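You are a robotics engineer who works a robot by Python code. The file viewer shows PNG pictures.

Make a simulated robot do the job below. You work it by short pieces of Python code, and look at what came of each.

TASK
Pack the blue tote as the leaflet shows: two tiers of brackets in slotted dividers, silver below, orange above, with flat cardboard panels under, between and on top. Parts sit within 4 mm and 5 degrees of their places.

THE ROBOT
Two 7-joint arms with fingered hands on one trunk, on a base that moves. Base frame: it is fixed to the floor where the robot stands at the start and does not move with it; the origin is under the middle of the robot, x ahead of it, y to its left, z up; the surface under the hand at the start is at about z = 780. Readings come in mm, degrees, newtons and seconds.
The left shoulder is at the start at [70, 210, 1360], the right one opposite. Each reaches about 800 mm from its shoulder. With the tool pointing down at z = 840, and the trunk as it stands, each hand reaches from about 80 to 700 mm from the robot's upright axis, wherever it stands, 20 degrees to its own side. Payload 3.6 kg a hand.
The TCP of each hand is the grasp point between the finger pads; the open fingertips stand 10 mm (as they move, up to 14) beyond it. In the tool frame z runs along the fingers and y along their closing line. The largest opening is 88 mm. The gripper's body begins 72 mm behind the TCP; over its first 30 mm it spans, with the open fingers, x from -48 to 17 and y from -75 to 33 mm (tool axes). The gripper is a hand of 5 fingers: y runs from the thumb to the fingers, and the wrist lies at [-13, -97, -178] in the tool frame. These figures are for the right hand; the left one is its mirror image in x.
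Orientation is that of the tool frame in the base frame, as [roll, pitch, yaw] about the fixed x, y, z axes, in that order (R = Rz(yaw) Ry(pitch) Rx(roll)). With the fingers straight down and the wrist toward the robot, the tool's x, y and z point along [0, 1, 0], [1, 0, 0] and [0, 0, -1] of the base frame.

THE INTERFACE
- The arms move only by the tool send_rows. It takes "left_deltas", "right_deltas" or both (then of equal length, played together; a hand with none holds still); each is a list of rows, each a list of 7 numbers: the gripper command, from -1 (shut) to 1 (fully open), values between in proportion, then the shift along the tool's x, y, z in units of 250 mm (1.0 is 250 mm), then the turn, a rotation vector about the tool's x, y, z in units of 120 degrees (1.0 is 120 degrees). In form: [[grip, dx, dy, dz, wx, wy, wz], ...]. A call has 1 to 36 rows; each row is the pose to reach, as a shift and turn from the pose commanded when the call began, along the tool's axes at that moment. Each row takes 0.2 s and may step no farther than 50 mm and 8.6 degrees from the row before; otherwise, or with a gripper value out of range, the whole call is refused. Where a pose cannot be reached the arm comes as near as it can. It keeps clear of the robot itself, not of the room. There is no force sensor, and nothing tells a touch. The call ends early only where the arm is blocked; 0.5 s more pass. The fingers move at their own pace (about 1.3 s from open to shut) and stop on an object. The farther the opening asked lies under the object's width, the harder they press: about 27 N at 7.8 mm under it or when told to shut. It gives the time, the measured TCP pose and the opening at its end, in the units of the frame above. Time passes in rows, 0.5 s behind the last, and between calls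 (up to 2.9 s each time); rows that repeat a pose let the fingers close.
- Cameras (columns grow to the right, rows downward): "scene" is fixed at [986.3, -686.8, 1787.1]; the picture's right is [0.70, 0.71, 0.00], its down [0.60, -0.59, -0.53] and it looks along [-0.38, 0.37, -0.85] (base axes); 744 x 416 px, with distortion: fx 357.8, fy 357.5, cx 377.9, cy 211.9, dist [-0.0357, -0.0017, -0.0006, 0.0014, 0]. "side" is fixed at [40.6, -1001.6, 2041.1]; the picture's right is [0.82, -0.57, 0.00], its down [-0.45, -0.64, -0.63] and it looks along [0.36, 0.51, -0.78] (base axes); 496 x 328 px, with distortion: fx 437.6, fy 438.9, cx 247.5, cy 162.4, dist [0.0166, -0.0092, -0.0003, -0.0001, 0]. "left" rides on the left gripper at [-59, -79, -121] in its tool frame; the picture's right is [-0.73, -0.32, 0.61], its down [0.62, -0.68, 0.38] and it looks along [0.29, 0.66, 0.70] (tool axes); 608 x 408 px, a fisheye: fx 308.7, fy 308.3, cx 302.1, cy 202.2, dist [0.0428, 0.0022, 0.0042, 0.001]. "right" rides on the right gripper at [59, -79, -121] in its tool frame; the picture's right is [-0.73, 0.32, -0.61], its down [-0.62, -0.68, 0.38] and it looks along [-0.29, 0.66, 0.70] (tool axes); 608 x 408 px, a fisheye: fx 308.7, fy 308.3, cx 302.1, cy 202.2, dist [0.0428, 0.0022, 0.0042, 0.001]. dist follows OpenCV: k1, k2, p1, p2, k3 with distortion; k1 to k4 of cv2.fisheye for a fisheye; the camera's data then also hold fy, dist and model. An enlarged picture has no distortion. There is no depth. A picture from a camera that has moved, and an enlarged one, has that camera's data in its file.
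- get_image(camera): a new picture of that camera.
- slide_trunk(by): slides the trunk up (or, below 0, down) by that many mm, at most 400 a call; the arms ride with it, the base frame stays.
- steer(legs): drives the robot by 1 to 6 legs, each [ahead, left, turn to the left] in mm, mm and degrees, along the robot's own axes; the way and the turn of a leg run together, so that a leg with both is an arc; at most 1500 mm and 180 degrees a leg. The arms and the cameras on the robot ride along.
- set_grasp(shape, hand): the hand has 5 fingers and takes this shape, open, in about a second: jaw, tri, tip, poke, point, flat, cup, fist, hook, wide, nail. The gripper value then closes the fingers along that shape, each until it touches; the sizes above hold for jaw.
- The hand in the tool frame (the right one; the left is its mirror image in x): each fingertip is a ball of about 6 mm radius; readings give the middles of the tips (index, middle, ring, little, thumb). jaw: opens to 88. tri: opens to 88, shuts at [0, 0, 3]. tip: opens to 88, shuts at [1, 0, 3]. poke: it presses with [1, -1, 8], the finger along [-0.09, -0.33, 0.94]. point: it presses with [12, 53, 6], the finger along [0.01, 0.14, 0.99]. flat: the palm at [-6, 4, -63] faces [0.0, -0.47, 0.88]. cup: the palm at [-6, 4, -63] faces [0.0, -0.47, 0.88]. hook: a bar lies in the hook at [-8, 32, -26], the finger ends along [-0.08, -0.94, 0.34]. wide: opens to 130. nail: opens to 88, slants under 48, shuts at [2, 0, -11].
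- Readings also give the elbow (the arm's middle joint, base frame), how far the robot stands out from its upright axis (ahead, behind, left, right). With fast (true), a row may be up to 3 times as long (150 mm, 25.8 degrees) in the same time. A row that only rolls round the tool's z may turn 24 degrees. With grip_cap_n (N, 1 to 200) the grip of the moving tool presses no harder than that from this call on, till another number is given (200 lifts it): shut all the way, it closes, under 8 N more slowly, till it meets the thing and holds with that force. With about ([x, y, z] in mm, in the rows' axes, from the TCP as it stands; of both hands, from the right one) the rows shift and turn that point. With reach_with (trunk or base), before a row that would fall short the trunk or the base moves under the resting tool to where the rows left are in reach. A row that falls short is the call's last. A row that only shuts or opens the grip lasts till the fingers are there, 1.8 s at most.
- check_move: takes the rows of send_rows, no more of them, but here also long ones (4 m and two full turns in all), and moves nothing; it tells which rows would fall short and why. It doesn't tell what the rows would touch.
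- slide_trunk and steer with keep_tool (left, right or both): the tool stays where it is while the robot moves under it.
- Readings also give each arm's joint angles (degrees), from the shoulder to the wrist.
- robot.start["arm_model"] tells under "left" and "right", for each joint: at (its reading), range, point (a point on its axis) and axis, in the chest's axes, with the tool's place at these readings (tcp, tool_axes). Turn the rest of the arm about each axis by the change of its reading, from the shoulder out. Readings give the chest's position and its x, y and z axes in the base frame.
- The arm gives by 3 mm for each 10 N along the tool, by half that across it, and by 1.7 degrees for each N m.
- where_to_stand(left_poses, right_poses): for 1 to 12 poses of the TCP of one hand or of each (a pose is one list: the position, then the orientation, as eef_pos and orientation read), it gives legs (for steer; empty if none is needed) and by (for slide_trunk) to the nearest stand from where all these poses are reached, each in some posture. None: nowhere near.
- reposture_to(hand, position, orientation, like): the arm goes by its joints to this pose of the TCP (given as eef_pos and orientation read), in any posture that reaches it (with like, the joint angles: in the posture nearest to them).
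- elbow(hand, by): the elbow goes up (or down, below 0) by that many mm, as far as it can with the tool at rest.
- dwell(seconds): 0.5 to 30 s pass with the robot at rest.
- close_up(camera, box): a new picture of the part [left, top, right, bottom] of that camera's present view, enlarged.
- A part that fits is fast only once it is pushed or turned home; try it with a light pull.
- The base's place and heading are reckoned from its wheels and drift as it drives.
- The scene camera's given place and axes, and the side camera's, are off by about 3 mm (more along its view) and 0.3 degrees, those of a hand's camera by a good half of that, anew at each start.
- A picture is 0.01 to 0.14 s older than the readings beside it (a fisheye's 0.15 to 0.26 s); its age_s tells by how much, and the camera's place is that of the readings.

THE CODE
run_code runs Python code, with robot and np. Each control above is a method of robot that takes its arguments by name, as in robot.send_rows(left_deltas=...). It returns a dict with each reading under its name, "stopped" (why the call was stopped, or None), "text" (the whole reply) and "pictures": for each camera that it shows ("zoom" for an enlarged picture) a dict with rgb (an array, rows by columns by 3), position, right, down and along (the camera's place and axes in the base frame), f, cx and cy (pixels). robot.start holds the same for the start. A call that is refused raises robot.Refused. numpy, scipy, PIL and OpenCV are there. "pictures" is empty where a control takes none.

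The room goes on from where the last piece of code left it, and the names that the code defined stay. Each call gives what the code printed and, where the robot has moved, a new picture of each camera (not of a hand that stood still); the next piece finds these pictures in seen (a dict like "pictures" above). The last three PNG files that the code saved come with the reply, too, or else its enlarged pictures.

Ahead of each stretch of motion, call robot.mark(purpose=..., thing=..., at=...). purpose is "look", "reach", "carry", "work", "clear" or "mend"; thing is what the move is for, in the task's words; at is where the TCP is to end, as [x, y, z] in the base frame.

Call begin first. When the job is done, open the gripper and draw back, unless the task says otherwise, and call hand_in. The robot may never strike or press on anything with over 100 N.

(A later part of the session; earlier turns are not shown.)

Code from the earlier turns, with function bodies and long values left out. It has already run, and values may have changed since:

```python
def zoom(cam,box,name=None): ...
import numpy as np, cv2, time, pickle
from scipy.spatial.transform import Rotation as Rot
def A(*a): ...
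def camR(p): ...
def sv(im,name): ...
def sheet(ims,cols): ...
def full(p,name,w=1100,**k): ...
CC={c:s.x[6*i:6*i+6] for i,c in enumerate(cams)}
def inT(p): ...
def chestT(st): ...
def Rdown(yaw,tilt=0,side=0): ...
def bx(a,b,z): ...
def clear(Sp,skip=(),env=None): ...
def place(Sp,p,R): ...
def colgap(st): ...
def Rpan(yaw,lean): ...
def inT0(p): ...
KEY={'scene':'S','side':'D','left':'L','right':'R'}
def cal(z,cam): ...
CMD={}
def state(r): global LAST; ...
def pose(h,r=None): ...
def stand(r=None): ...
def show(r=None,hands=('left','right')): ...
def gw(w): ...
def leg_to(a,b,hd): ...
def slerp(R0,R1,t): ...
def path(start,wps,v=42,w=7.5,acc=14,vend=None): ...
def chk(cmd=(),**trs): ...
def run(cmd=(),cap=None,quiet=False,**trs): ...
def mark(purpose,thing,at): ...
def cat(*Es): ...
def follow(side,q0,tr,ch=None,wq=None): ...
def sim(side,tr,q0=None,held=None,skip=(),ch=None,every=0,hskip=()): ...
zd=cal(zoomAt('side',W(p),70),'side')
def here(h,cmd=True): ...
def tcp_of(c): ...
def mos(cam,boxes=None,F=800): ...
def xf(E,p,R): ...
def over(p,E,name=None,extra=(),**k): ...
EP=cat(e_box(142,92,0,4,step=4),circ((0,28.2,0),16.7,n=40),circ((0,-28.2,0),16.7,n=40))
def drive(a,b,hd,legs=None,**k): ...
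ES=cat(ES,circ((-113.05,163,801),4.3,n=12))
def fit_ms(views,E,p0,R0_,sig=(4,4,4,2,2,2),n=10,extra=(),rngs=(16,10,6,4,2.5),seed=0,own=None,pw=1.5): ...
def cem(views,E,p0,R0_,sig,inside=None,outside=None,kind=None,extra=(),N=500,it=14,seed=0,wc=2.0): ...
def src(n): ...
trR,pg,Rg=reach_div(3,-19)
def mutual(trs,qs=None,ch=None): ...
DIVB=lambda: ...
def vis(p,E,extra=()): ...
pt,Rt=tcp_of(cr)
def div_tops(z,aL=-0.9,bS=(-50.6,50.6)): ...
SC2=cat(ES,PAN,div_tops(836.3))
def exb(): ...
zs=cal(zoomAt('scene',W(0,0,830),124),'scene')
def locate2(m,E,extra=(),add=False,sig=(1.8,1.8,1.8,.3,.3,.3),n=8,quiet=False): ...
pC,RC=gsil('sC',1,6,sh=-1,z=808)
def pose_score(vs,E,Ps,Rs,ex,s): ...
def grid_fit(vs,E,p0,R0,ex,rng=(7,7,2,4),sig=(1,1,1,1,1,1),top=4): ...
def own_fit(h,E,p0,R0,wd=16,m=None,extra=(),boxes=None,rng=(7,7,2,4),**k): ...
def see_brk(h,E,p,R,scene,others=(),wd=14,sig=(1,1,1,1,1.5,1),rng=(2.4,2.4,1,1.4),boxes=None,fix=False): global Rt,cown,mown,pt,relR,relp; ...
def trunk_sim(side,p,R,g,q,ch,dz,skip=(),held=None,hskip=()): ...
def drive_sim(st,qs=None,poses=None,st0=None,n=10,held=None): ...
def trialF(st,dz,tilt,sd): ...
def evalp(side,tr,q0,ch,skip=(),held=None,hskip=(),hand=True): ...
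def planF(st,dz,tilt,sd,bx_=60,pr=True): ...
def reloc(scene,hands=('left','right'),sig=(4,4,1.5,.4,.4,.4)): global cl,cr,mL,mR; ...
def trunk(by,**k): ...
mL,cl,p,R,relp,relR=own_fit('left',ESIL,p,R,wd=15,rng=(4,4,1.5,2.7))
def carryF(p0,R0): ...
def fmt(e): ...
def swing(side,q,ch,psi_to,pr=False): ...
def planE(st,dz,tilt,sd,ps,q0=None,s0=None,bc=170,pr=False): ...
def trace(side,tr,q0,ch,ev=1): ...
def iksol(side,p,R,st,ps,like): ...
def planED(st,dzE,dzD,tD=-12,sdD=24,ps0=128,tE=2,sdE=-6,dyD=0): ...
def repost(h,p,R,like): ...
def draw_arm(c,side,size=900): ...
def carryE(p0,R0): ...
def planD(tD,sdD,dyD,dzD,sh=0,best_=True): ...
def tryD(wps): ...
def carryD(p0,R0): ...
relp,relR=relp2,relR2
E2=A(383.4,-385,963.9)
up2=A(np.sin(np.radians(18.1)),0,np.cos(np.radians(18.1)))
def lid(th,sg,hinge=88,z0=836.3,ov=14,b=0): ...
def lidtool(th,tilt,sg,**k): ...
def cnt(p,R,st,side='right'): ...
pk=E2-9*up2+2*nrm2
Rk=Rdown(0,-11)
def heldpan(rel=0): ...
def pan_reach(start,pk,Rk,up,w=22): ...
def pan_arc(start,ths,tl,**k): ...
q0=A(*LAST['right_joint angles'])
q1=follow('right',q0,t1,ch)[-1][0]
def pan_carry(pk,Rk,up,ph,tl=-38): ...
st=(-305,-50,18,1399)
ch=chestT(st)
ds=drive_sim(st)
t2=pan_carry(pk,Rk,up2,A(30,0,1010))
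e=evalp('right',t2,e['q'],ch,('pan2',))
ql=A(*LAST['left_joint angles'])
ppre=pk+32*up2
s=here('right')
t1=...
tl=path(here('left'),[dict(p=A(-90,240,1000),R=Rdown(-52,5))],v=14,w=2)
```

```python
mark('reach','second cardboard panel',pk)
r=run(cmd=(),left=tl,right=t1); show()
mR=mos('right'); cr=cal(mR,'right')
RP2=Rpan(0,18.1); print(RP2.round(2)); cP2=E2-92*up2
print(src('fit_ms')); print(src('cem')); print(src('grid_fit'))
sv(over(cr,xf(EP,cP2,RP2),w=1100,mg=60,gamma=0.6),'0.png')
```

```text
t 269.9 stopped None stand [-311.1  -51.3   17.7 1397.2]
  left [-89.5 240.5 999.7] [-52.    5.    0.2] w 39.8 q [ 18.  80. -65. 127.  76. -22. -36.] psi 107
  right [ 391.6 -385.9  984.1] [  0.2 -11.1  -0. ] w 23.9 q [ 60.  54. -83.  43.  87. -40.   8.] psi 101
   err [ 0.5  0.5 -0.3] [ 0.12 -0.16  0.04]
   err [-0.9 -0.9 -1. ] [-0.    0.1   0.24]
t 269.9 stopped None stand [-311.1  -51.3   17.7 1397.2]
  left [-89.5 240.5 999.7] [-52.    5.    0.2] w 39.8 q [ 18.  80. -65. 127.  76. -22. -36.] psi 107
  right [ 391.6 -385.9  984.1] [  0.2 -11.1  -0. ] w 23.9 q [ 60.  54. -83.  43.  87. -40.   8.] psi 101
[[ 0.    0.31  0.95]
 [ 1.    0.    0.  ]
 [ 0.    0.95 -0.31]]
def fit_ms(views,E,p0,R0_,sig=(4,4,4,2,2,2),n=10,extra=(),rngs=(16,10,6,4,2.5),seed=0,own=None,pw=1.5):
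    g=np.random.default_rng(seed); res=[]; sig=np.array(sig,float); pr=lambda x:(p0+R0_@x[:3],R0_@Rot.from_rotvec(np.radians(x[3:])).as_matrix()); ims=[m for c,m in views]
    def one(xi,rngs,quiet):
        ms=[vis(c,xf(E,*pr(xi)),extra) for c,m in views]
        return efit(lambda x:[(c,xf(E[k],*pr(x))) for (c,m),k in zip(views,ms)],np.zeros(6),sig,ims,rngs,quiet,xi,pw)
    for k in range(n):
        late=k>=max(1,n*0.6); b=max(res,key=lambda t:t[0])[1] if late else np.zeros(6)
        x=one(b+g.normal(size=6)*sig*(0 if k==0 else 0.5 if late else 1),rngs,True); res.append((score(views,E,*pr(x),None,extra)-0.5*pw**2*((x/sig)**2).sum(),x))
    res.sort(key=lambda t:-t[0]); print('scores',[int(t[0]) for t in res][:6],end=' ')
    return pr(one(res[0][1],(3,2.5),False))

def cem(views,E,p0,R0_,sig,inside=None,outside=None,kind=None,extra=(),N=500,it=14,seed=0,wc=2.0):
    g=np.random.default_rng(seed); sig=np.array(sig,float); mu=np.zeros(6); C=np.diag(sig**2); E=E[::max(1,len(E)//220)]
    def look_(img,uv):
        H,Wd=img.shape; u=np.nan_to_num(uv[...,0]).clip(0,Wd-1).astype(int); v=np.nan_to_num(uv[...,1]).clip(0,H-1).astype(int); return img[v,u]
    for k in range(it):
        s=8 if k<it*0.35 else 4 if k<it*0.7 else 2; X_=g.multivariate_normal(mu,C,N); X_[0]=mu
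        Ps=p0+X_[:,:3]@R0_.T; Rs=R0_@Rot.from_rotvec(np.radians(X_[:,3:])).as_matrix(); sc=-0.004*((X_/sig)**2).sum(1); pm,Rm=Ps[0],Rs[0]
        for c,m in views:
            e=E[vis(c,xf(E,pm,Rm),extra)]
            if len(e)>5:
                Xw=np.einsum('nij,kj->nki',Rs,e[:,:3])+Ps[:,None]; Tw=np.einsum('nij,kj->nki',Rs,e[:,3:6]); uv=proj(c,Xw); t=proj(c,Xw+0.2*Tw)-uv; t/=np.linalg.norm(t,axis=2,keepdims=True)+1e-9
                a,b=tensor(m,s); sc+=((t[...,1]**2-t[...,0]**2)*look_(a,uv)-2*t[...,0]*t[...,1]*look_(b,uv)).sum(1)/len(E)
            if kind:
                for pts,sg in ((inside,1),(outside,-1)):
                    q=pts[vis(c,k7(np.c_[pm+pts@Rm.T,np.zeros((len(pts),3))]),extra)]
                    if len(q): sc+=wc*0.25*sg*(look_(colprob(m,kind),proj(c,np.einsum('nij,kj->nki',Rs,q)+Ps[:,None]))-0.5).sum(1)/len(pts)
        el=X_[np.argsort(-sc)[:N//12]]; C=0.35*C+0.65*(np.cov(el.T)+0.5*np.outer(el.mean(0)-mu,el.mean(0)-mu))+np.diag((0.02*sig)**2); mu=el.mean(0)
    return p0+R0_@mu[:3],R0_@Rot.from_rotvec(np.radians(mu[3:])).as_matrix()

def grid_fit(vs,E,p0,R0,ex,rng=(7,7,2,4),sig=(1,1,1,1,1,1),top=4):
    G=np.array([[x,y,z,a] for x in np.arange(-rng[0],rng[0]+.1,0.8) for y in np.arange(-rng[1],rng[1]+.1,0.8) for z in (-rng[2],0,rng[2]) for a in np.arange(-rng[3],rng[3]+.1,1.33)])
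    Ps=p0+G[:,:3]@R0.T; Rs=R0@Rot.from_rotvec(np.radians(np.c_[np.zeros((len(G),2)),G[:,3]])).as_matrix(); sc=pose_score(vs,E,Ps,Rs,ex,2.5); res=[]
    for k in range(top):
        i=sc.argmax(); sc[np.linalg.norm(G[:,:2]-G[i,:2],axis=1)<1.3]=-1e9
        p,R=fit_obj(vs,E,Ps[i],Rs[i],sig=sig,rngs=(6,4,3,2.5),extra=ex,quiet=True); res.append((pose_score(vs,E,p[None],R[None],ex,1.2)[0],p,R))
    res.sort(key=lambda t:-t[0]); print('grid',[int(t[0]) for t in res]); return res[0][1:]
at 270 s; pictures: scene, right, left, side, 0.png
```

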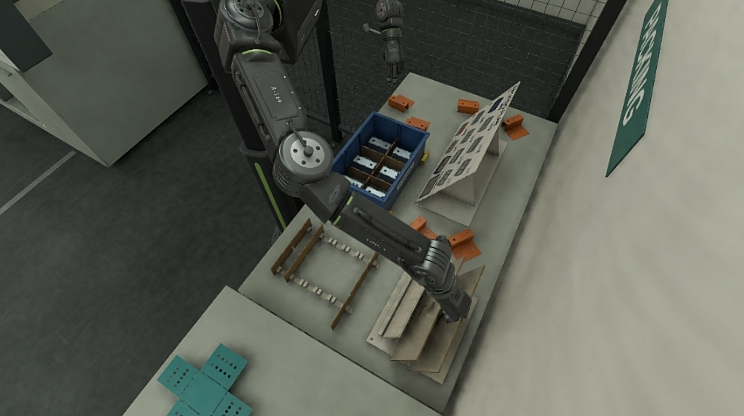

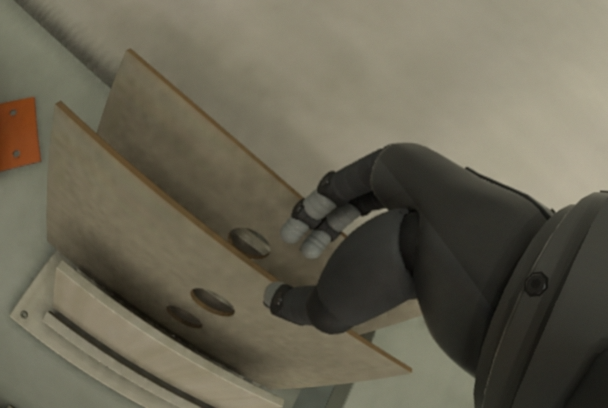

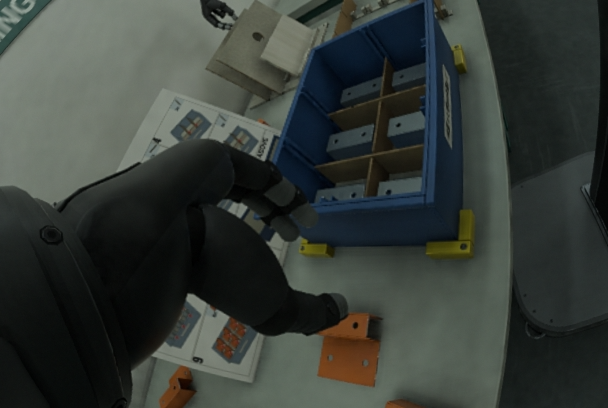

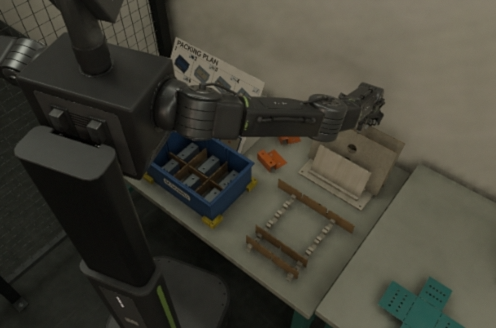

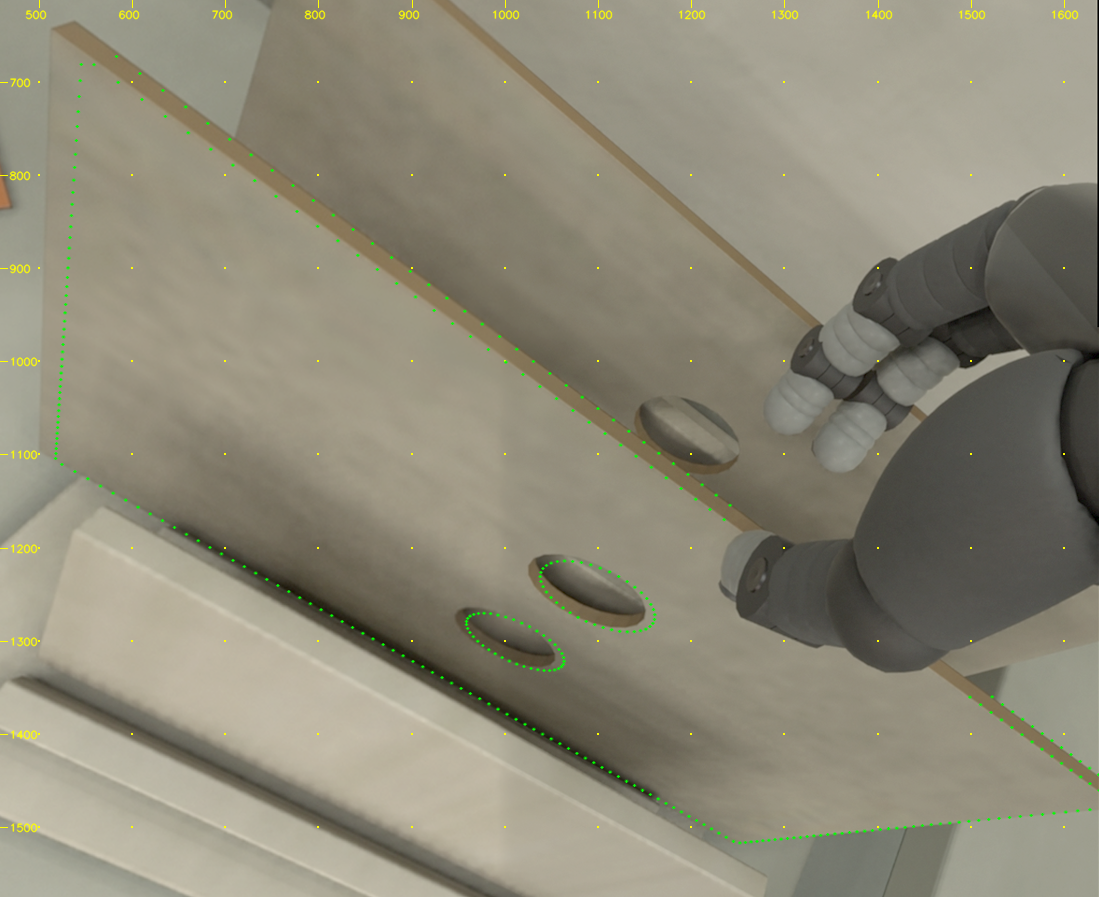

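```python
exq=[bx((318,335),(-470,-300),(780,887))] if 0 else []
cP,RP=cem([(cr,mR)],EP,cP2,RP2,(5,3,3,1,1,1)); cP,RP=fit_ms([(cr,mR)],EP,cP,RP,sig=(2,2,2,.7,.7,.7),n=6,rngs=(10,6,4,2.5),pw=1)
Et=cP+RP@A(0,92,2); print(cP.round(1),'top mid',Et.round(1),'up',RP[:,1].round(3),'x',RP[:,0].round(3))
sv(over(cr,xf(EP,cP,RP),w=1100,mg=60,gamma=0.6),'0.png')
```

```text
scores [287, 287, 287, 287, 149, 130] fit [ 0.12  0.25  0.03 -0.06  0.02  0.05] sd [0.05 0.07 0.03 0.02 0.02 0.03] n [326] inl 0.94 med 0.27
[ 354.3 -380.8  879.6] top mid [ 384.6 -380.9  966.5] up [ 0.31 -0.    0.95] x [0. 1. 0.]
at 270 s; pictures: 0.png
```

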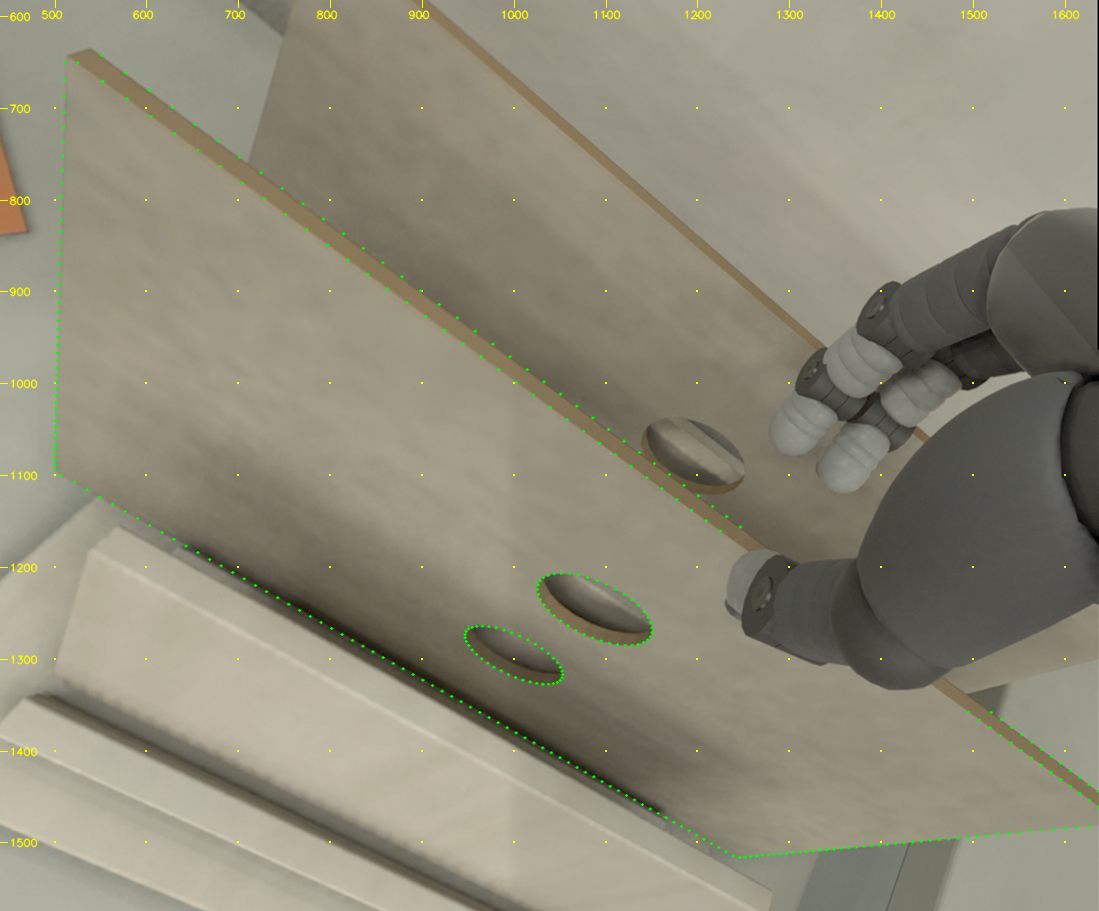

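```python
pk=Et-9.5*up2
t=path(here('right'),[dict(p=pk+17*up2,R=Rk,r=6),dict(p=pk,v=14)],v=16); t+=[(pk,Rk,-1)]
sim('right',t,skip=('pan2',))
mark('reach','second cardboard panel',pk)
r=run(cmd=('right',),right=t,cap=6)
mR=mos('right'); cr=cal(mR,'right'); cP1,RP1=fit_ms([(cr,mR)],EP,cP,RP,sig=(2,2,2,1.5,1,1),n=6,rngs=(14,8,4,2.5),pw=1)
print(cP1.round(1),RP1[:,1].round(3),RP1[:,0].round(3),'TCP in panel',(RP1.T@(tcp_of(cr)[0]-cP1)).round(1)); sv(over(cr,xf(EP,cP1,RP1),w=900,mg=60,gamma=0.6),'0.png')
```

```text
right 4 rows arm (138.0, 'wall')@0 self (209.4, 'chest')@2 hand (10.2, 'pan3')@2 held - short 0.0 psi [100, 101, 102, 102] end [ 57.  52. -83.  41.  88. -36.   8.]
t 272.6 stopped None stand [-311.1  -51.3   17.7 1397.2]
  right [ 383.  -380.8  956.6] [  0.2 -11.1  -0. ] w 0.0 q [ 57.  53. -83.  43.  87. -36.   8.] psi 102
   err [ 1.4  0.2 -0.9] [-0.    0.1   0.24]
scores [229, 229, 207, 169, 158, 101] fit [-1.17 -0.56 -1.84 -1.35  0.04  0.05] sd [0.05 0.06 0.03 0.03 0.02 0.03] n [287] inl 0.85 med 0.27
[ 352.4 -381.9  879.7] [ 0.29 -0.    0.96] [0. 1. 0.] TCP in panel [ 1.2 82.9  5.8]
at 273 s; pictures: scene, right, side, 0.png
```

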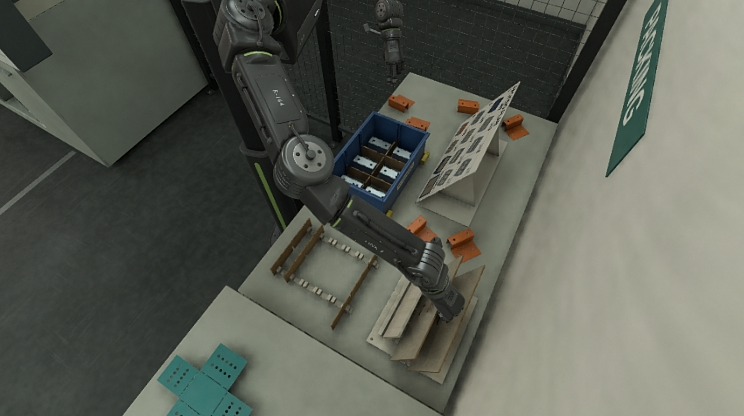

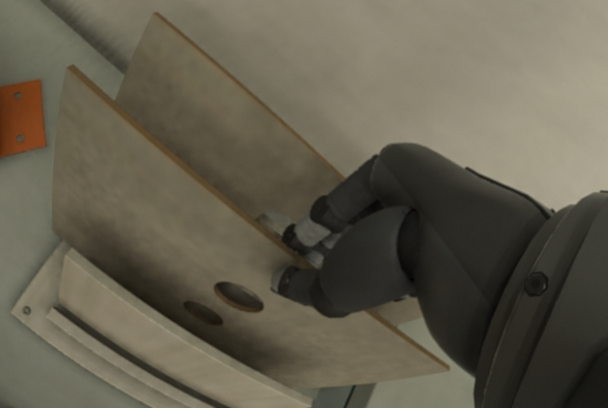

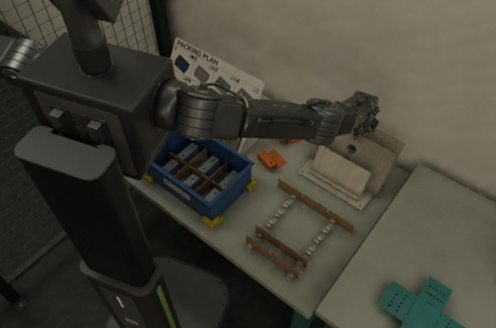

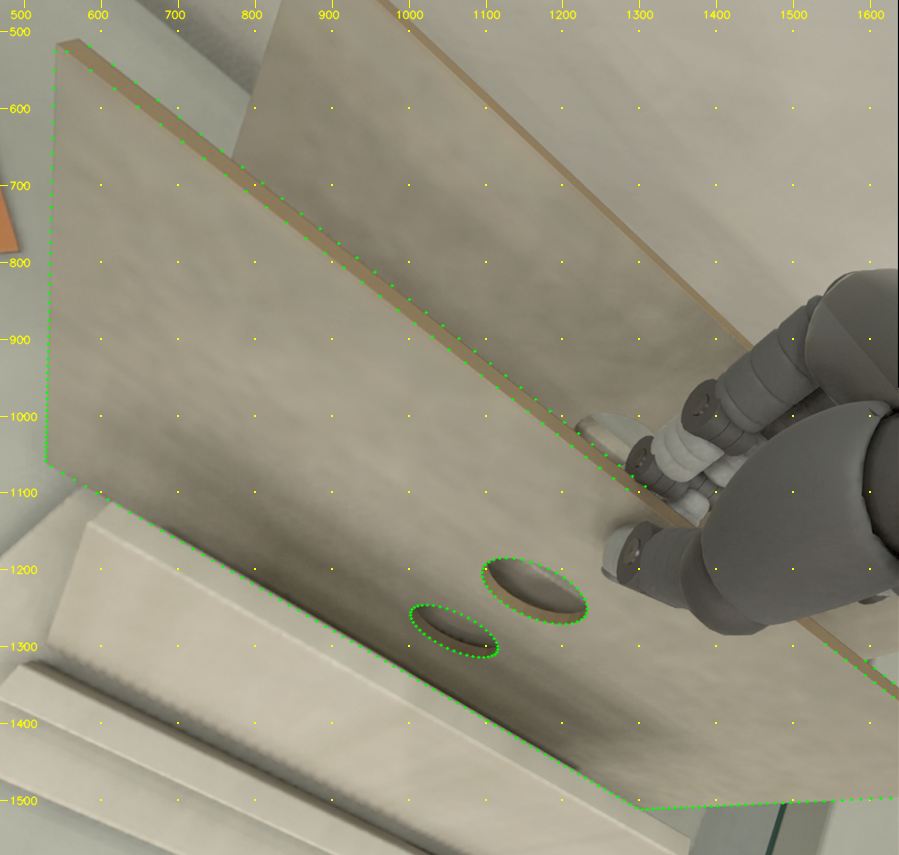

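```python
upn=RP1[:,1]
t2=path(here('right'),[dict(p=pk+30*up2,v=14,r=10),dict(p=pk+140*up2,v=30,r=35),dict(p=A(190,-215,1094),R=Rdown(0,-13),r=120),dict(p=A(36,-2,1092),R=Rdown(0,-20),r=14),dict(p=A(30,0,1068),R=Rdown(0,-25),v=14)],v=38,w=4,acc=9)
sim('right',t2,skip=('pan2',),held=heldpan(-3),hskip=('pan2','table'),every=2); x=chk(right=t2)
```

```text
right 25 rows arm (108.3, 'wall')@5 self (114.9, 'chest')@20 hand (19.8, 'pan3')@0 held (9.0, 'toteL')@24 short 0.0 psi [101, 95, 96, 95, 95, 102, 101] end [  88.   29. -115.  127.   61.  -77.  122.]
    0 [ 384. -381.  966.] ((141.5, 'wall'), (210.5, 'chest'), (19.8, 'pan3'), (13.9, 'pan3')) [ 58.  53. -82.  42.  87. -38.   8.]
    2 [ 394. -381.  995.] ((131.9, 'wall'), (213.6, 'chest'), (37.2, 'pan3'), (14.2, 'pan3')) [ 61.  54. -83.  44.  86. -41.   9.]
    4 [ 411. -381. 1047.] ((115.0, 'wall'), (216.3, 'chest'), (63.7, 'wall'), (14.8, 'pan3')) [ 67.  55. -82.  45.  85. -47.   9.]
    6 [ 398. -362. 1091.] ((123.9, 'wall'), (225.9, 'chest'), (76.0, 'wall'), (41.6, 'pan3')) [ 72.  62. -84.  60.  79. -53.  19.]
    8 [ 338. -319. 1092.] ((177.8, 'wall'), (237.0, 'chest'), (135.9, 'wall'), (100.7, 'pan3')) [ 72.  71. -86.  85.  69. -55.  39.]
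    10 [ 277. -276. 1093.] ((233.3, 'wall'), (241.9, 'chest'), (185.0, 'pan3'), (88.9, 'leaf')) [ 71.  75. -88. 103.  61. -60.  55.]
    12 [ 220. -230. 1093.] ((285.9, 'wall'), (242.2, 'chest'), (192.4, 'leaf'), (62.3, 'leaf')) [ 70.  76. -88. 117.  54. -66.  68.]
    14 [ 168. -177. 1093.] ((292.4, 'leaf'), (211.8, 'chest'), (176.0, 'leaf'), (28.3, 'toteR')) [ 69.  71. -89. 127.  50. -75.  81.]
    16 [ 121. -120. 1093.] ((295.1, 'leaf'), (161.8, 'chest'), (179.2, 'leaf'), (20.7, 'toteR')) [  81.   60. -104.  133.   51.  -79.   97.]
    18 [  78.  -60. 1093.] ((310.8, 'leaf'), (129.1, 'chest'), (180.6, 'rib2'), (21.6, 'toteR')) [  89.   44. -113.  134.   55.  -81.  114.]
    20 [  42.  -10. 1092.] ((322.7, 'wall'), (114.9, 'chest'), (187.2, 'rib2'), (22.3, 'toteR')) [  92.   31. -115.  132.   60.  -81.  124.]
    22 [  33.   -1. 1078.] ((321.9, 'wall'), (119.1, 'chest'), (177.1, 'toteF'), (14.2, 'toteR')) [  89.   29. -115.  129.   61.  -79.  124.]
    24 [  30.    0. 1068.] ((312.7, 'leaf'), (123.8, 'chest'), (168.5, 'toteF'), (9.0, 'toteL')) [  88.   29. -115.  127.   61.  -77.  122.]
check(25 rows): every row is in reach
at 273 s; pictures: scene, side
```

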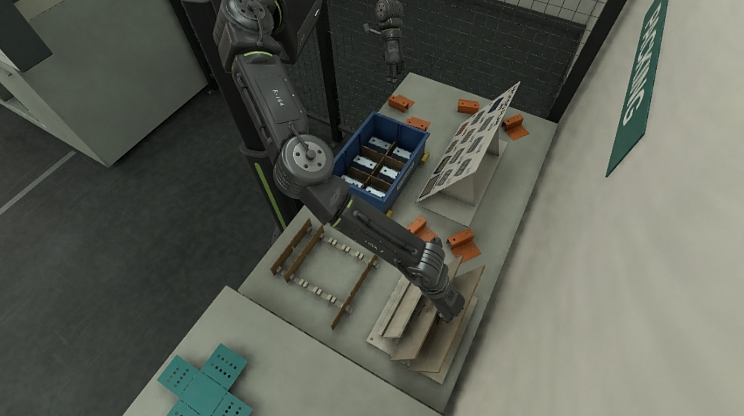

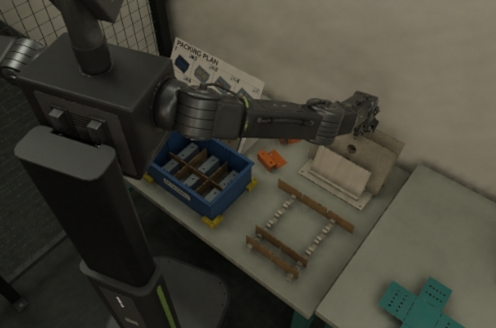

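```python
t2=path(here('right'),[dict(p=pk+30*up2,v=14,r=10),dict(p=pk+140*up2,v=30,r=35),dict(p=A(190,-215,1094),R=Rdown(0,-13),r=120),dict(p=A(36,-2,1092),R=Rdown(0,-20),r=12),dict(p=A(30,0,1073),R=Rdown(0,-24),v=14)],v=38,w=4,acc=9)
mark('carry','second cardboard panel',A(60,0,925))
r=run(cmd=('right',),right=t2)
mR=mos('right'); mL=mos('left'); sv(sheet([full(mR) if 0 else mR['rgb'],mL['rgb']],2) if 0 else np.hstack([cv2.resize(mR['rgb'],(900,900*mR['rgb'].shape[0]//mR['rgb'].shape[1])),cv2.resize(mL['rgb'],(900,900*mL['rgb'].shape[0]//mL['rgb'].shape[1]))]),'0.png')
```

```text
t 278.7 stopped None stand [-311.1  -51.3   17.7 1403.9]
  right [  32.6    0.6 1072.4] [ -0.2 -24.   -0.3] w 0.0 q [  95.   25. -123.  128.   62.  -71.  128.] psi 110
   err [ 2.6  0.6 -0.6] [-0.3   0.   -0.06]
camera is off its commanded place (array([ 3.01,  2.  , -5.16]), array([-0.27,  0.07,  0.03]))
Traceback (most recent call last):
  File "code217", line 4, in <module>
    mR=mos('right'); mL=mos('left'); sv(sheet([full(mR) if 0 else mR['rgb'],mL['rgb']],2) if 0 else np.hstack([cv2.resize(mR['rgb'],(900,900*mR['rgb'].shape[0]//mR['rgb'].shape[1])),cv2.resize(mL['rgb'],(900,900*mL['rgb'].shape[0]//mL['rgb'].shape[1]))]),'0.png')
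                                                                                                    ~~~~~~~~~^^^^^^^^^^^^^^^^^^^^^^^^^^^^^^^^^^^^^^^^^^^^^^^^^^^^^^^^^^^^^^^^^^^^^^^^^^^^^^^^^^^^^^^^^^^^^^^^^^^^^^^^^^^^^^^^^^^^^^^^^^^^^^^^^^^^^^^^^^^^^^^^^
ValueError: all the input array dimensions except for the concatenation axis must match exactly, but along dimension 0, the array at index 0 has size 1078 and the array at index 1 has size 1082
at 279 s; pictures: scene, right, side, 1006_zoom.png, 1007_zoom.png, 1008_zoom.png
```

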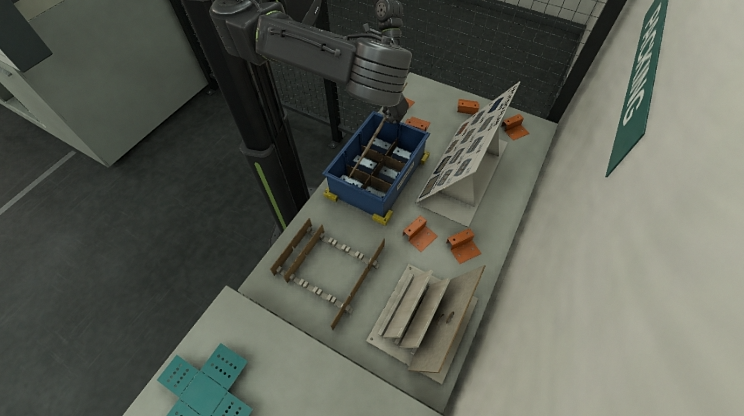

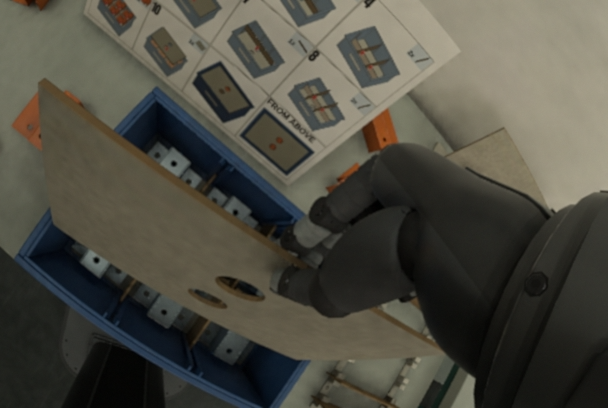

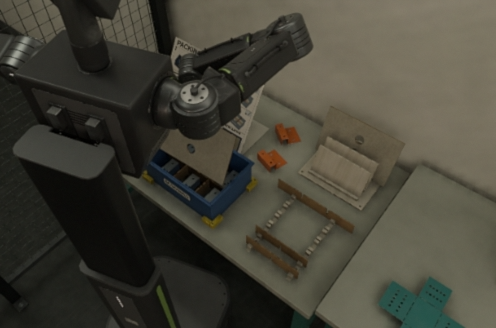

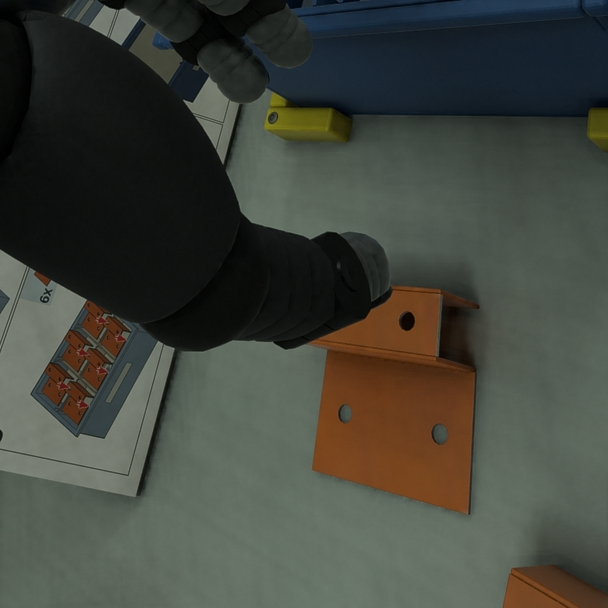

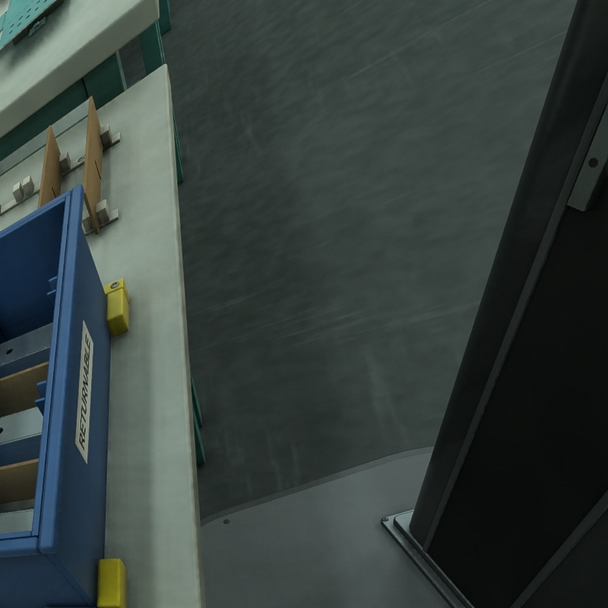

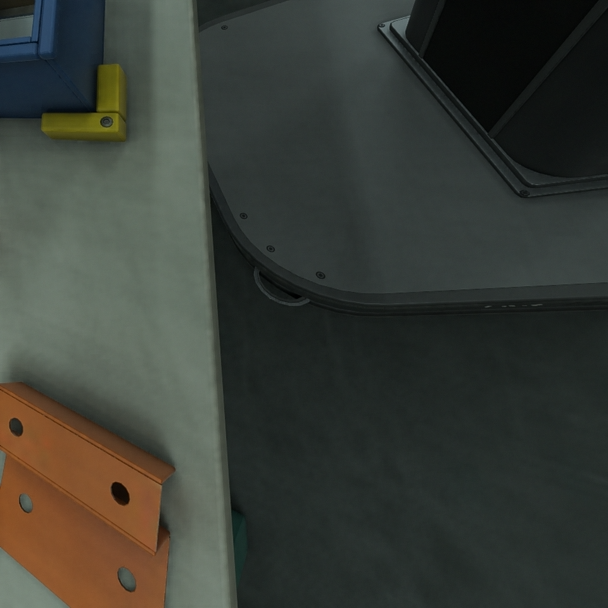

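```python
show(); print(CMD['left'][0],pose('left')[0] if 0 else '')
def pancorn(c,R,z=4): return np.array([c+R@A(x,y,z) for y in (-92,92) for x in (142,-142)])
def panbox(c,R): return (c+R@A(0,0,2),A(141,91,1.2),R)
def see_pan(c,R,scene,sig=(4,4,4,8,2,3),fresh=True,hs=('right','left'),h='right'):
    global MM,CC,relp,relR,pt,Rt,cown
    if fresh: MM={k:mos(k) for k in hs}
    CC={k:cal(MM[k],k) for k in hs}
    c,R=cem([(CC[h],MM[h])],EP,c,R,sig); c,R=fit_ms([(CC[h],MM[h])],EP,c,R,sig=(2,2,2,1,1,1),n=5,rngs=(10,6,4,2.5),pw=1)
    pt,Rt=tcp_of(CC[h]); relp,relR=Rt.T@(c-pt),Rt.T@R; ex=[(c+R@A(0,0,2),A(146,96,5),R)]+DIVB()+exb()
    for k in hs: CC[k]=locate2(MM[k],scene,extra=ex,sig=(3,3,3,.4,.4,.4),n=8)
    cown=CC[h]; pt,Rt=tcp_of(cown); c,R=pt+Rt@relp,Rt@relR; print('own',c.round(1),pancorn(c,R).round(1).tolist())
    c,R=fit_ms([(CC[k],MM[k]) for k in hs],EP,c,R,sig=(1,1,1,.5,.5,.5),n=4,rngs=(6,4,2.5),pw=1); relp,relR=Rt.T@(c-pt),Rt.T@R
    print('true-cmd',(pt-CMD[h][0]).round(1),'panel',c.round(1),'tilt %.1f'%np.degrees(np.arctan2(R[0,1],R[2,1])),'x',R[:,0].round(3),'TCP in it',(-relR.T@relp).round(1),'\n corners',pancorn(c,R).round(1).tolist())
    sv(sheet([over(CC[k],cat(xf(EP,c,R)[vis(CC[k],xf(EP,c,R),[])],scene[vis(CC[k],scene,ex)]),w=950,mg=10,gamma=0.6) for k in hs],2),'0.png'); return c,R
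Rg=Rpan(0,18); pg_=CMD['right'][0]; cP,RP=see_pan(pg_-Rg@A(1.2,82.9,4),Rg,cat(ES,div_tops(836.3)))
```

```text
t 278.7 stopped None stand [-311.1  -51.3   17.7 1403.9]
  left [-88.5 242.8 999.5] [-52.    5.1   0.2] w 39.8 q [ 17.  79. -65. 126.  76. -22. -37.] psi 107
  right [  32.6    0.6 1072.4] [ -0.2 -24.   -0.3] w 0.0 q [  95.   25. -123.  128.   62.  -71.  128.] psi 110
[ -90.  240. 1000.] 
camera is off its commanded place (array([ 3.01,  2.  , -5.16]), array([-0.27,  0.07,  0.03]))
scores [83, 81, 77, 67, 58] fit [-0.03 -0.61 -0.24 -0.11 -0.69  0.05] sd [1.24 1.46 0.04 0.03 0.02 0.87] n [149] inl 0.56 med 0.88
Traceback (most recent call last):
  File "code218", line 15, in <module>
    Rg=Rpan(0,18); pg_=CMD['right'][0]; cP,RP=see_pan(pg_-Rg@A(1.2,82.9,4),Rg,cat(ES,div_tops(836.3)))
                                              ~~~~~~~^^^^^^^^^^^^^^^^^^^^^^^^^^^^^^^^^^^^^^^^^^^^^^^^^
  File "code218", line 9, in see_pan
    pt,Rt=tcp_of(CC[h]); relp,relR=Rt.T@(c-pt),Rt.T@R; ex=[(c+R@A(0,0,2),A(146,96,5),R)]+DIVB()+exb()
          ~~~~~~^^^^^^^
  File "code61", line 2, in tcp_of
    h=c['cam']; k=CC[KEY[h]]; Rm=MOUNT[h][1]@Rot.from_rotvec(np.radians(k[3:])).as_matrix(); pm=MOUNT[h][0]+MOUNT[h][1]@k[:3]
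                  ~~^^^^^^^^
KeyError: 'R'
at 279 s; pictures: 1015_zoom.png, 1016_zoom.png, 1017_zoom.png
```

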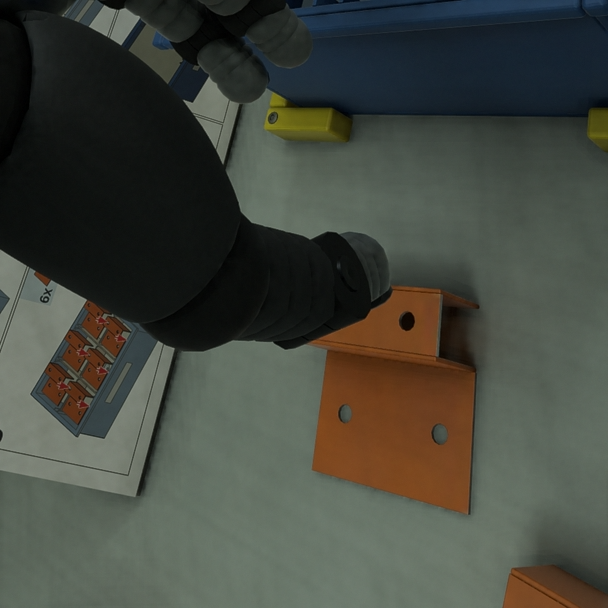

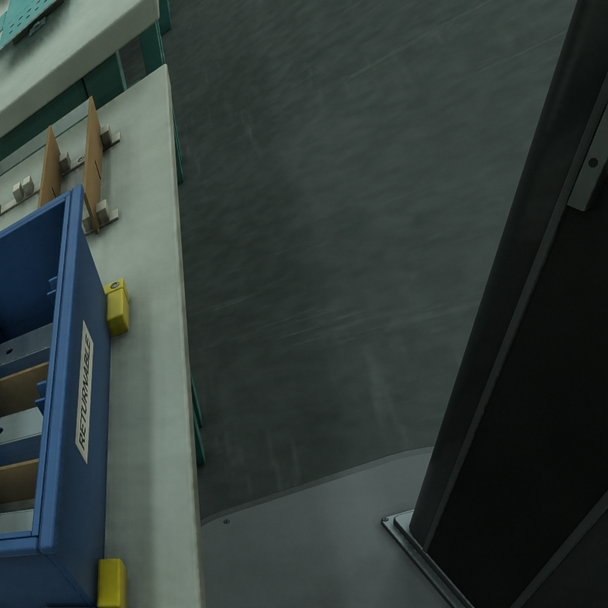

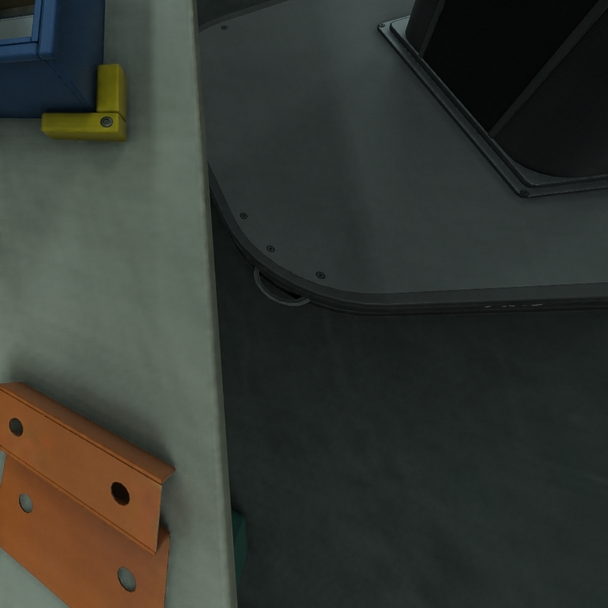

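```python
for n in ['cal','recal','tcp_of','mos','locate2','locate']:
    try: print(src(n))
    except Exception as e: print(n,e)
print(KEY)
import types
def uses(name):
    out=[]
    def rec(co):
        return name in co.co_names or any(rec(k) for k in co.co_consts if isinstance(k,types.CodeType))
    for k,v in list(globals().items()):
        if isinstance(v,types.FunctionType) and v.__globals__ is globals() and rec(v.__code__): out.append(k)
    return out
print(uses('CC'),uses('MM'))
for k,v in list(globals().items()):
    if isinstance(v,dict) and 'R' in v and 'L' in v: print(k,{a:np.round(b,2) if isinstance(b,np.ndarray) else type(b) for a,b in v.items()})
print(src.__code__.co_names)
```

```text
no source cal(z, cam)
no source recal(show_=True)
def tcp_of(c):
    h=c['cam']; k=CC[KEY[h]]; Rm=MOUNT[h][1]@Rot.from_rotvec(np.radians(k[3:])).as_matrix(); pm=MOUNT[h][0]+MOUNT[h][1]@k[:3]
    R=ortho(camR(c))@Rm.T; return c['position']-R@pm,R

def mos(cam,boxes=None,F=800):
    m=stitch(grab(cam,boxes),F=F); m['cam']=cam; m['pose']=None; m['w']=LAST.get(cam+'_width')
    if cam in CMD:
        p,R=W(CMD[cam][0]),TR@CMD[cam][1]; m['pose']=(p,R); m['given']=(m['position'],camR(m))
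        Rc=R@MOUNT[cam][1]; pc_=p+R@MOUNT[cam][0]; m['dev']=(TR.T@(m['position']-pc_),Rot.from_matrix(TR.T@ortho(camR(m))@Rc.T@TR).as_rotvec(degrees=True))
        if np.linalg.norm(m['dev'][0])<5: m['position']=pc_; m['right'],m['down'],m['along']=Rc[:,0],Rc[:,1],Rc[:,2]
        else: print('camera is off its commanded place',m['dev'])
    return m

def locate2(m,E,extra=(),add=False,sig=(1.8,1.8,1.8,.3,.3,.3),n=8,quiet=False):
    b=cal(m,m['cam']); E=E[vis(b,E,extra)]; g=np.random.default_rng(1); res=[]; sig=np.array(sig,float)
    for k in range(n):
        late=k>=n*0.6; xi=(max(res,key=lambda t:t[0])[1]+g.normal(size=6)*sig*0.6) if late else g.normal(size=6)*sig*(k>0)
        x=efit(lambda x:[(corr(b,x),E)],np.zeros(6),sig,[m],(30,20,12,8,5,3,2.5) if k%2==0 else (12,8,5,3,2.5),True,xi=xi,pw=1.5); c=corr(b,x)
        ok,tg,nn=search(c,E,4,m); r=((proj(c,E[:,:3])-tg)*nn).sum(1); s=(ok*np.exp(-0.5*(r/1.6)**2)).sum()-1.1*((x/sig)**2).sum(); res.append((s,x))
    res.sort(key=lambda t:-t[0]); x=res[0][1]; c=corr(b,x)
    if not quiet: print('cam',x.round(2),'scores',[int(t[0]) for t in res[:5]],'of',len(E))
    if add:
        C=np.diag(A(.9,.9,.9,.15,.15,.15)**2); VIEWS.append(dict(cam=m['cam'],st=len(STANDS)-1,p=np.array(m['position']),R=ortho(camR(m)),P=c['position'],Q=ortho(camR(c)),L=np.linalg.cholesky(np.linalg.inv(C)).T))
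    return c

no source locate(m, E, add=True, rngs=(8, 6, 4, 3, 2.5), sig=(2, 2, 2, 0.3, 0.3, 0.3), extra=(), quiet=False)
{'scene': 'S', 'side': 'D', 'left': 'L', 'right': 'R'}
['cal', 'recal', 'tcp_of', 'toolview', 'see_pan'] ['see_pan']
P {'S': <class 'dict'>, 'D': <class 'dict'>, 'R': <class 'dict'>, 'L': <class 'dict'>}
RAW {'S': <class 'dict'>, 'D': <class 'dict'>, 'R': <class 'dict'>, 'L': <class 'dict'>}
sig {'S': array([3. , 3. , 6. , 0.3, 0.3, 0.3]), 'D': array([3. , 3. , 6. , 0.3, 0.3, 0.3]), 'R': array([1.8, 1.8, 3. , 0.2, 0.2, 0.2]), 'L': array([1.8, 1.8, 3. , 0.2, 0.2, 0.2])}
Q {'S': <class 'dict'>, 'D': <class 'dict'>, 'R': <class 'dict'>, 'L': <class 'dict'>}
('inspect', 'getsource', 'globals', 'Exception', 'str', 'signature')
at 279 s; pictures: none, as the robot has not moved
```

```python
import dis,gc
dis.dis(cal)
for n in ['zs','zz','zd','z2','z1','zs2']:
    v=globals()[n]; print(n,v['cam'],np.round(v['position'],2),np.round(v['along'],4),round(v['f']),round(v['cx']),round(v['cy']))
rs=zoom('scene',[315,100,439,215]); rd=zoom('side',[150,120,270,230])
for v in (rs,rd): w=inT0(v); print(np.round(v['position'],2),np.round(w['position'],2),np.round(w['along'],4),round(v['f']),round(v['cx']),round(v['cy']))
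```

```text
11           RESUME                   0

 12           LOAD_GLOBAL              1 (corr + NULL)
              LOAD_FAST                0 (z)
              LOAD_GLOBAL              2 (CC)
              LOAD_GLOBAL              4 (KEY)
              LOAD_FAST                1 (cam)
              BINARY_SUBSCR
              BINARY_SUBSCR
              CALL                     2
              STORE_FAST_LOAD_FAST    33 (q, cam)
              LOAD_CONST               1 (('scene', 'side'))
              CONTAINS_OP              0
              POP_JUMP_IF_FALSE       11 (to L1)
              LOAD_GLOBAL              7 (inT0 + NULL)
              LOAD_FAST                2 (q)
              CALL                     1
              JUMP_FORWARD            10 (to L2)
      L1:     LOAD_GLOBAL              9 (inT + NULL)
              LOAD_FAST                2 (q)
              CALL                     1
      L2:     STORE_FAST_LOAD_FAST    33 (q, cam)
              LOAD_FAST                2 (q)
              LOAD_CONST               2 ('cam')
              STORE_SUBSCR
              LOAD_FAST                2 (q)
              RETURN_VALUE
zs scene [ 378.66 -684.76 1789.12] [-0.26  0.46 -0.85] 2140 378 481
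zz side [-619.47 -712.94 2040.72] [ 0.49  0.39 -0.78] 1804 834 10
zd side [-619.47 -712.94 2040.72] [ 0.49  0.39 -0.78] 3093 -490 369
z2 scene [ 378.66 -684.76 1789.12] [-0.26  0.46 -0.85] 2026 -284 339
z1 scene [ 378.66 -684.76 1789.12] [-0.26  0.46 -0.85] 3760 -959 275
zs2 scene [ 382.41 -682.15 1788.98] [-0.26  0.46 -0.85] 2140 378 481
[ 986.3 -686.8 1787.1] [ 378.63 -681.84 1787.1 ] [-0.26  0.47 -0.85] 1290 375 406
[   40.6 -1001.6  2041.1] [-617.59 -713.34 2041.1 ] [ 0.49  0.39 -0.78] 1295 359 125
at 279 s; pictures: 1018_zoom.png, 1019_zoom.png
```

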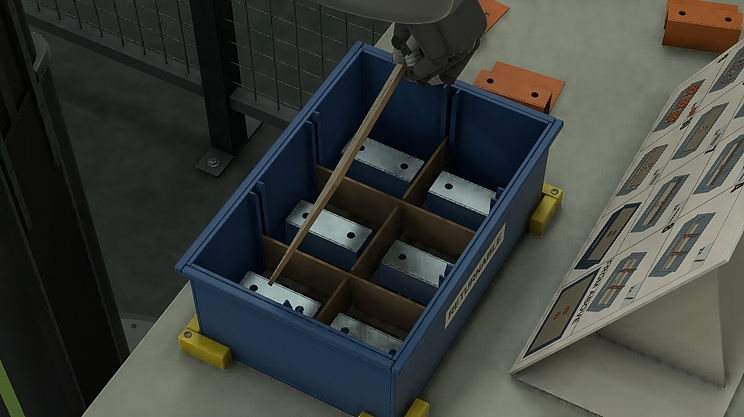

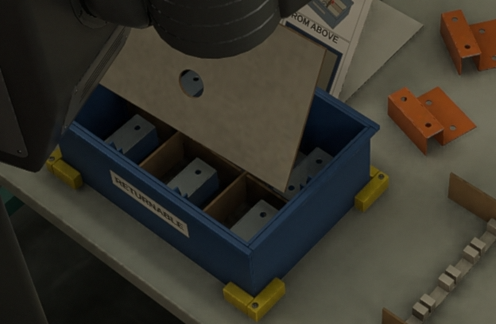

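```python
def undo(raw,calb):
    R=camR(raw); R2=camR(calb); return np.r_[np.linalg.solve(R,calb['position']-raw['position']),Rot.from_matrix(np.linalg.solve(R,R2)).as_rotvec(degrees=True)]
cc_old=CC; newCC={'S':undo(inT0(rs),zs),'D':undo(inT0(rd),zd),'R':undo(inT(MM['right']),cc_old['right']),'L':undo(inT(MM['left']),cc_old['left'])}
print({k:v.round(2) for k,v in newCC.items()}); CC=newCC; CC_BACKUP={k:v.copy() for k,v in CC.items()}
print(np.abs(cal(rs,'scene')['position']-zs['position']).max(),np.abs(camR(cal(rd,'side'))-camR(zd)).max())
def see_pan(c,R,scene,sig=(4,4,4,8,2,3),fresh=True,hs=('right','left'),h='right',box=(315,100,439,215)):
    global pM,pC,relp,relR,pt,Rt,cown,pZ
    if fresh: pM={k:mos(k) for k in hs}; pZ=cal(zoom('scene',list(box)),'scene')
    pC={k:cal(pM[k],k) for k in hs}; vs=lambda:[(pC[k],pM[k]) for k in hs]+[(pZ,pZ)]
    c,R=cem(vs(),EP,c,R,sig); c,R=fit_ms([(pC[h],pM[h])],EP,c,R,sig=(2,2,2,1,1,1),n=6,rngs=(14,8,4,2.5),pw=1)
    pt,Rt=tcp_of(pC[h]); relp,relR=Rt.T@(c-pt),Rt.T@R; ex=[(c+R@A(0,0,2),A(146,96,5),R)]+DIVB()+exb()
    for k in hs: pC[k]=locate2(pM[k],scene,extra=ex,sig=(3,3,3,.4,.4,.4),n=8)
    cown=pC[h]; pt,Rt=tcp_of(cown); c,R=pt+Rt@relp,Rt@relR; print('own',c.round(1),pancorn(c,R).round(1).tolist())
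    c,R=fit_ms(vs(),EP,c,R,sig=(1,1,1,.5,.5,.5),n=4,rngs=(6,4,2.5),pw=1); relp,relR=Rt.T@(c-pt),Rt.T@R
    print('true-cmd',(pt-CMD[h][0]).round(1),'panel',c.round(1),'tilt %.1f'%np.degrees(np.arctan2(R[0,1],R[2,1])),'x',R[:,0].round(3),'TCP in it',(-relR.T@relp).round(1),'\n corners',pancorn(c,R).round(1).tolist())
    sv(sheet([over(pC[k],cat(xf(EP,c,R)[vis(pC[k],xf(EP,c,R),[])],scene[vis(pC[k],scene,ex)]),w=950,mg=10,gamma=0.6) for k in hs],2),'0.png'); return c,R
Rg=Rpan(0,14); pg_=CMD['right'][0]; cP,RP=see_pan(pg_-Rg@A(1.2,82.9,4),Rg,cat(ES,div_tops(836.3)))
```

```text
{'S': array([-1.38,  1.1 , -3.08, -0.33, -0.08,  0.01]), 'D': array([-1.49,  1.19, -0.46,  0.01,  0.02, -0.02]), 'R': array([-1.72, -0.25,  0.5 ,  0.22,  0.08,  0.09]), 'L': array([ 1.93,  0.52,  0.15, -0.28, -0.03, -0.17])}
0.0 1.1102230246251565e-16
camera is off its commanded place (array([ 3.01,  2.  , -5.16]), array([-0.27,  0.07,  0.03]))
scores [260, 260, 260, 260, 158, 108] fit [ 0.3   0.33  0.01 -0.01  0.1   0.23] sd [0.05 0.08 0.03 0.02 0.02 0.04] n [296] inl 0.95 med 0.31
cam [ 1.34  2.51 -2.91  0.26  0.11 -0.04] scores [231, 231, 231, 231, 231] of 267
cam [ 1.72  0.24  1.82  0.06 -0.64  0.18] scores [306, 306, 305, 305, 305] of 351
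own [ -6.6   0.3 997. ] [[-51.1, 143.3, 918.3], [-26.5, -139.2, 903.3], [20.7, 140.6, 1087.7], [45.2, -142.0, 1072.7]]
scores [649, 649, 649, 310] fit [ 0.11 -0.    0.02  0.04 -0.04 -0.09] sd [0.03 0.04 0.02 0.01 0.01 0.03] n [296, 244, 212] inl 0.94 med 0.32
true-cmd [ 1.4 -0.2 -1.8] panel [ -6.6   0.4 997. ] tilt 23.0 x [-0.09  0.99  0.05] TCP in it [-0.1 83.1  6.1] 
 corners [[-51.1, 143.3, 918.0], [-26.6, -139.3, 903.5], [20.7, 140.8, 1087.4], [45.3, -141.7, 1072.9]]
at 279 s; pictures: 0.png
```

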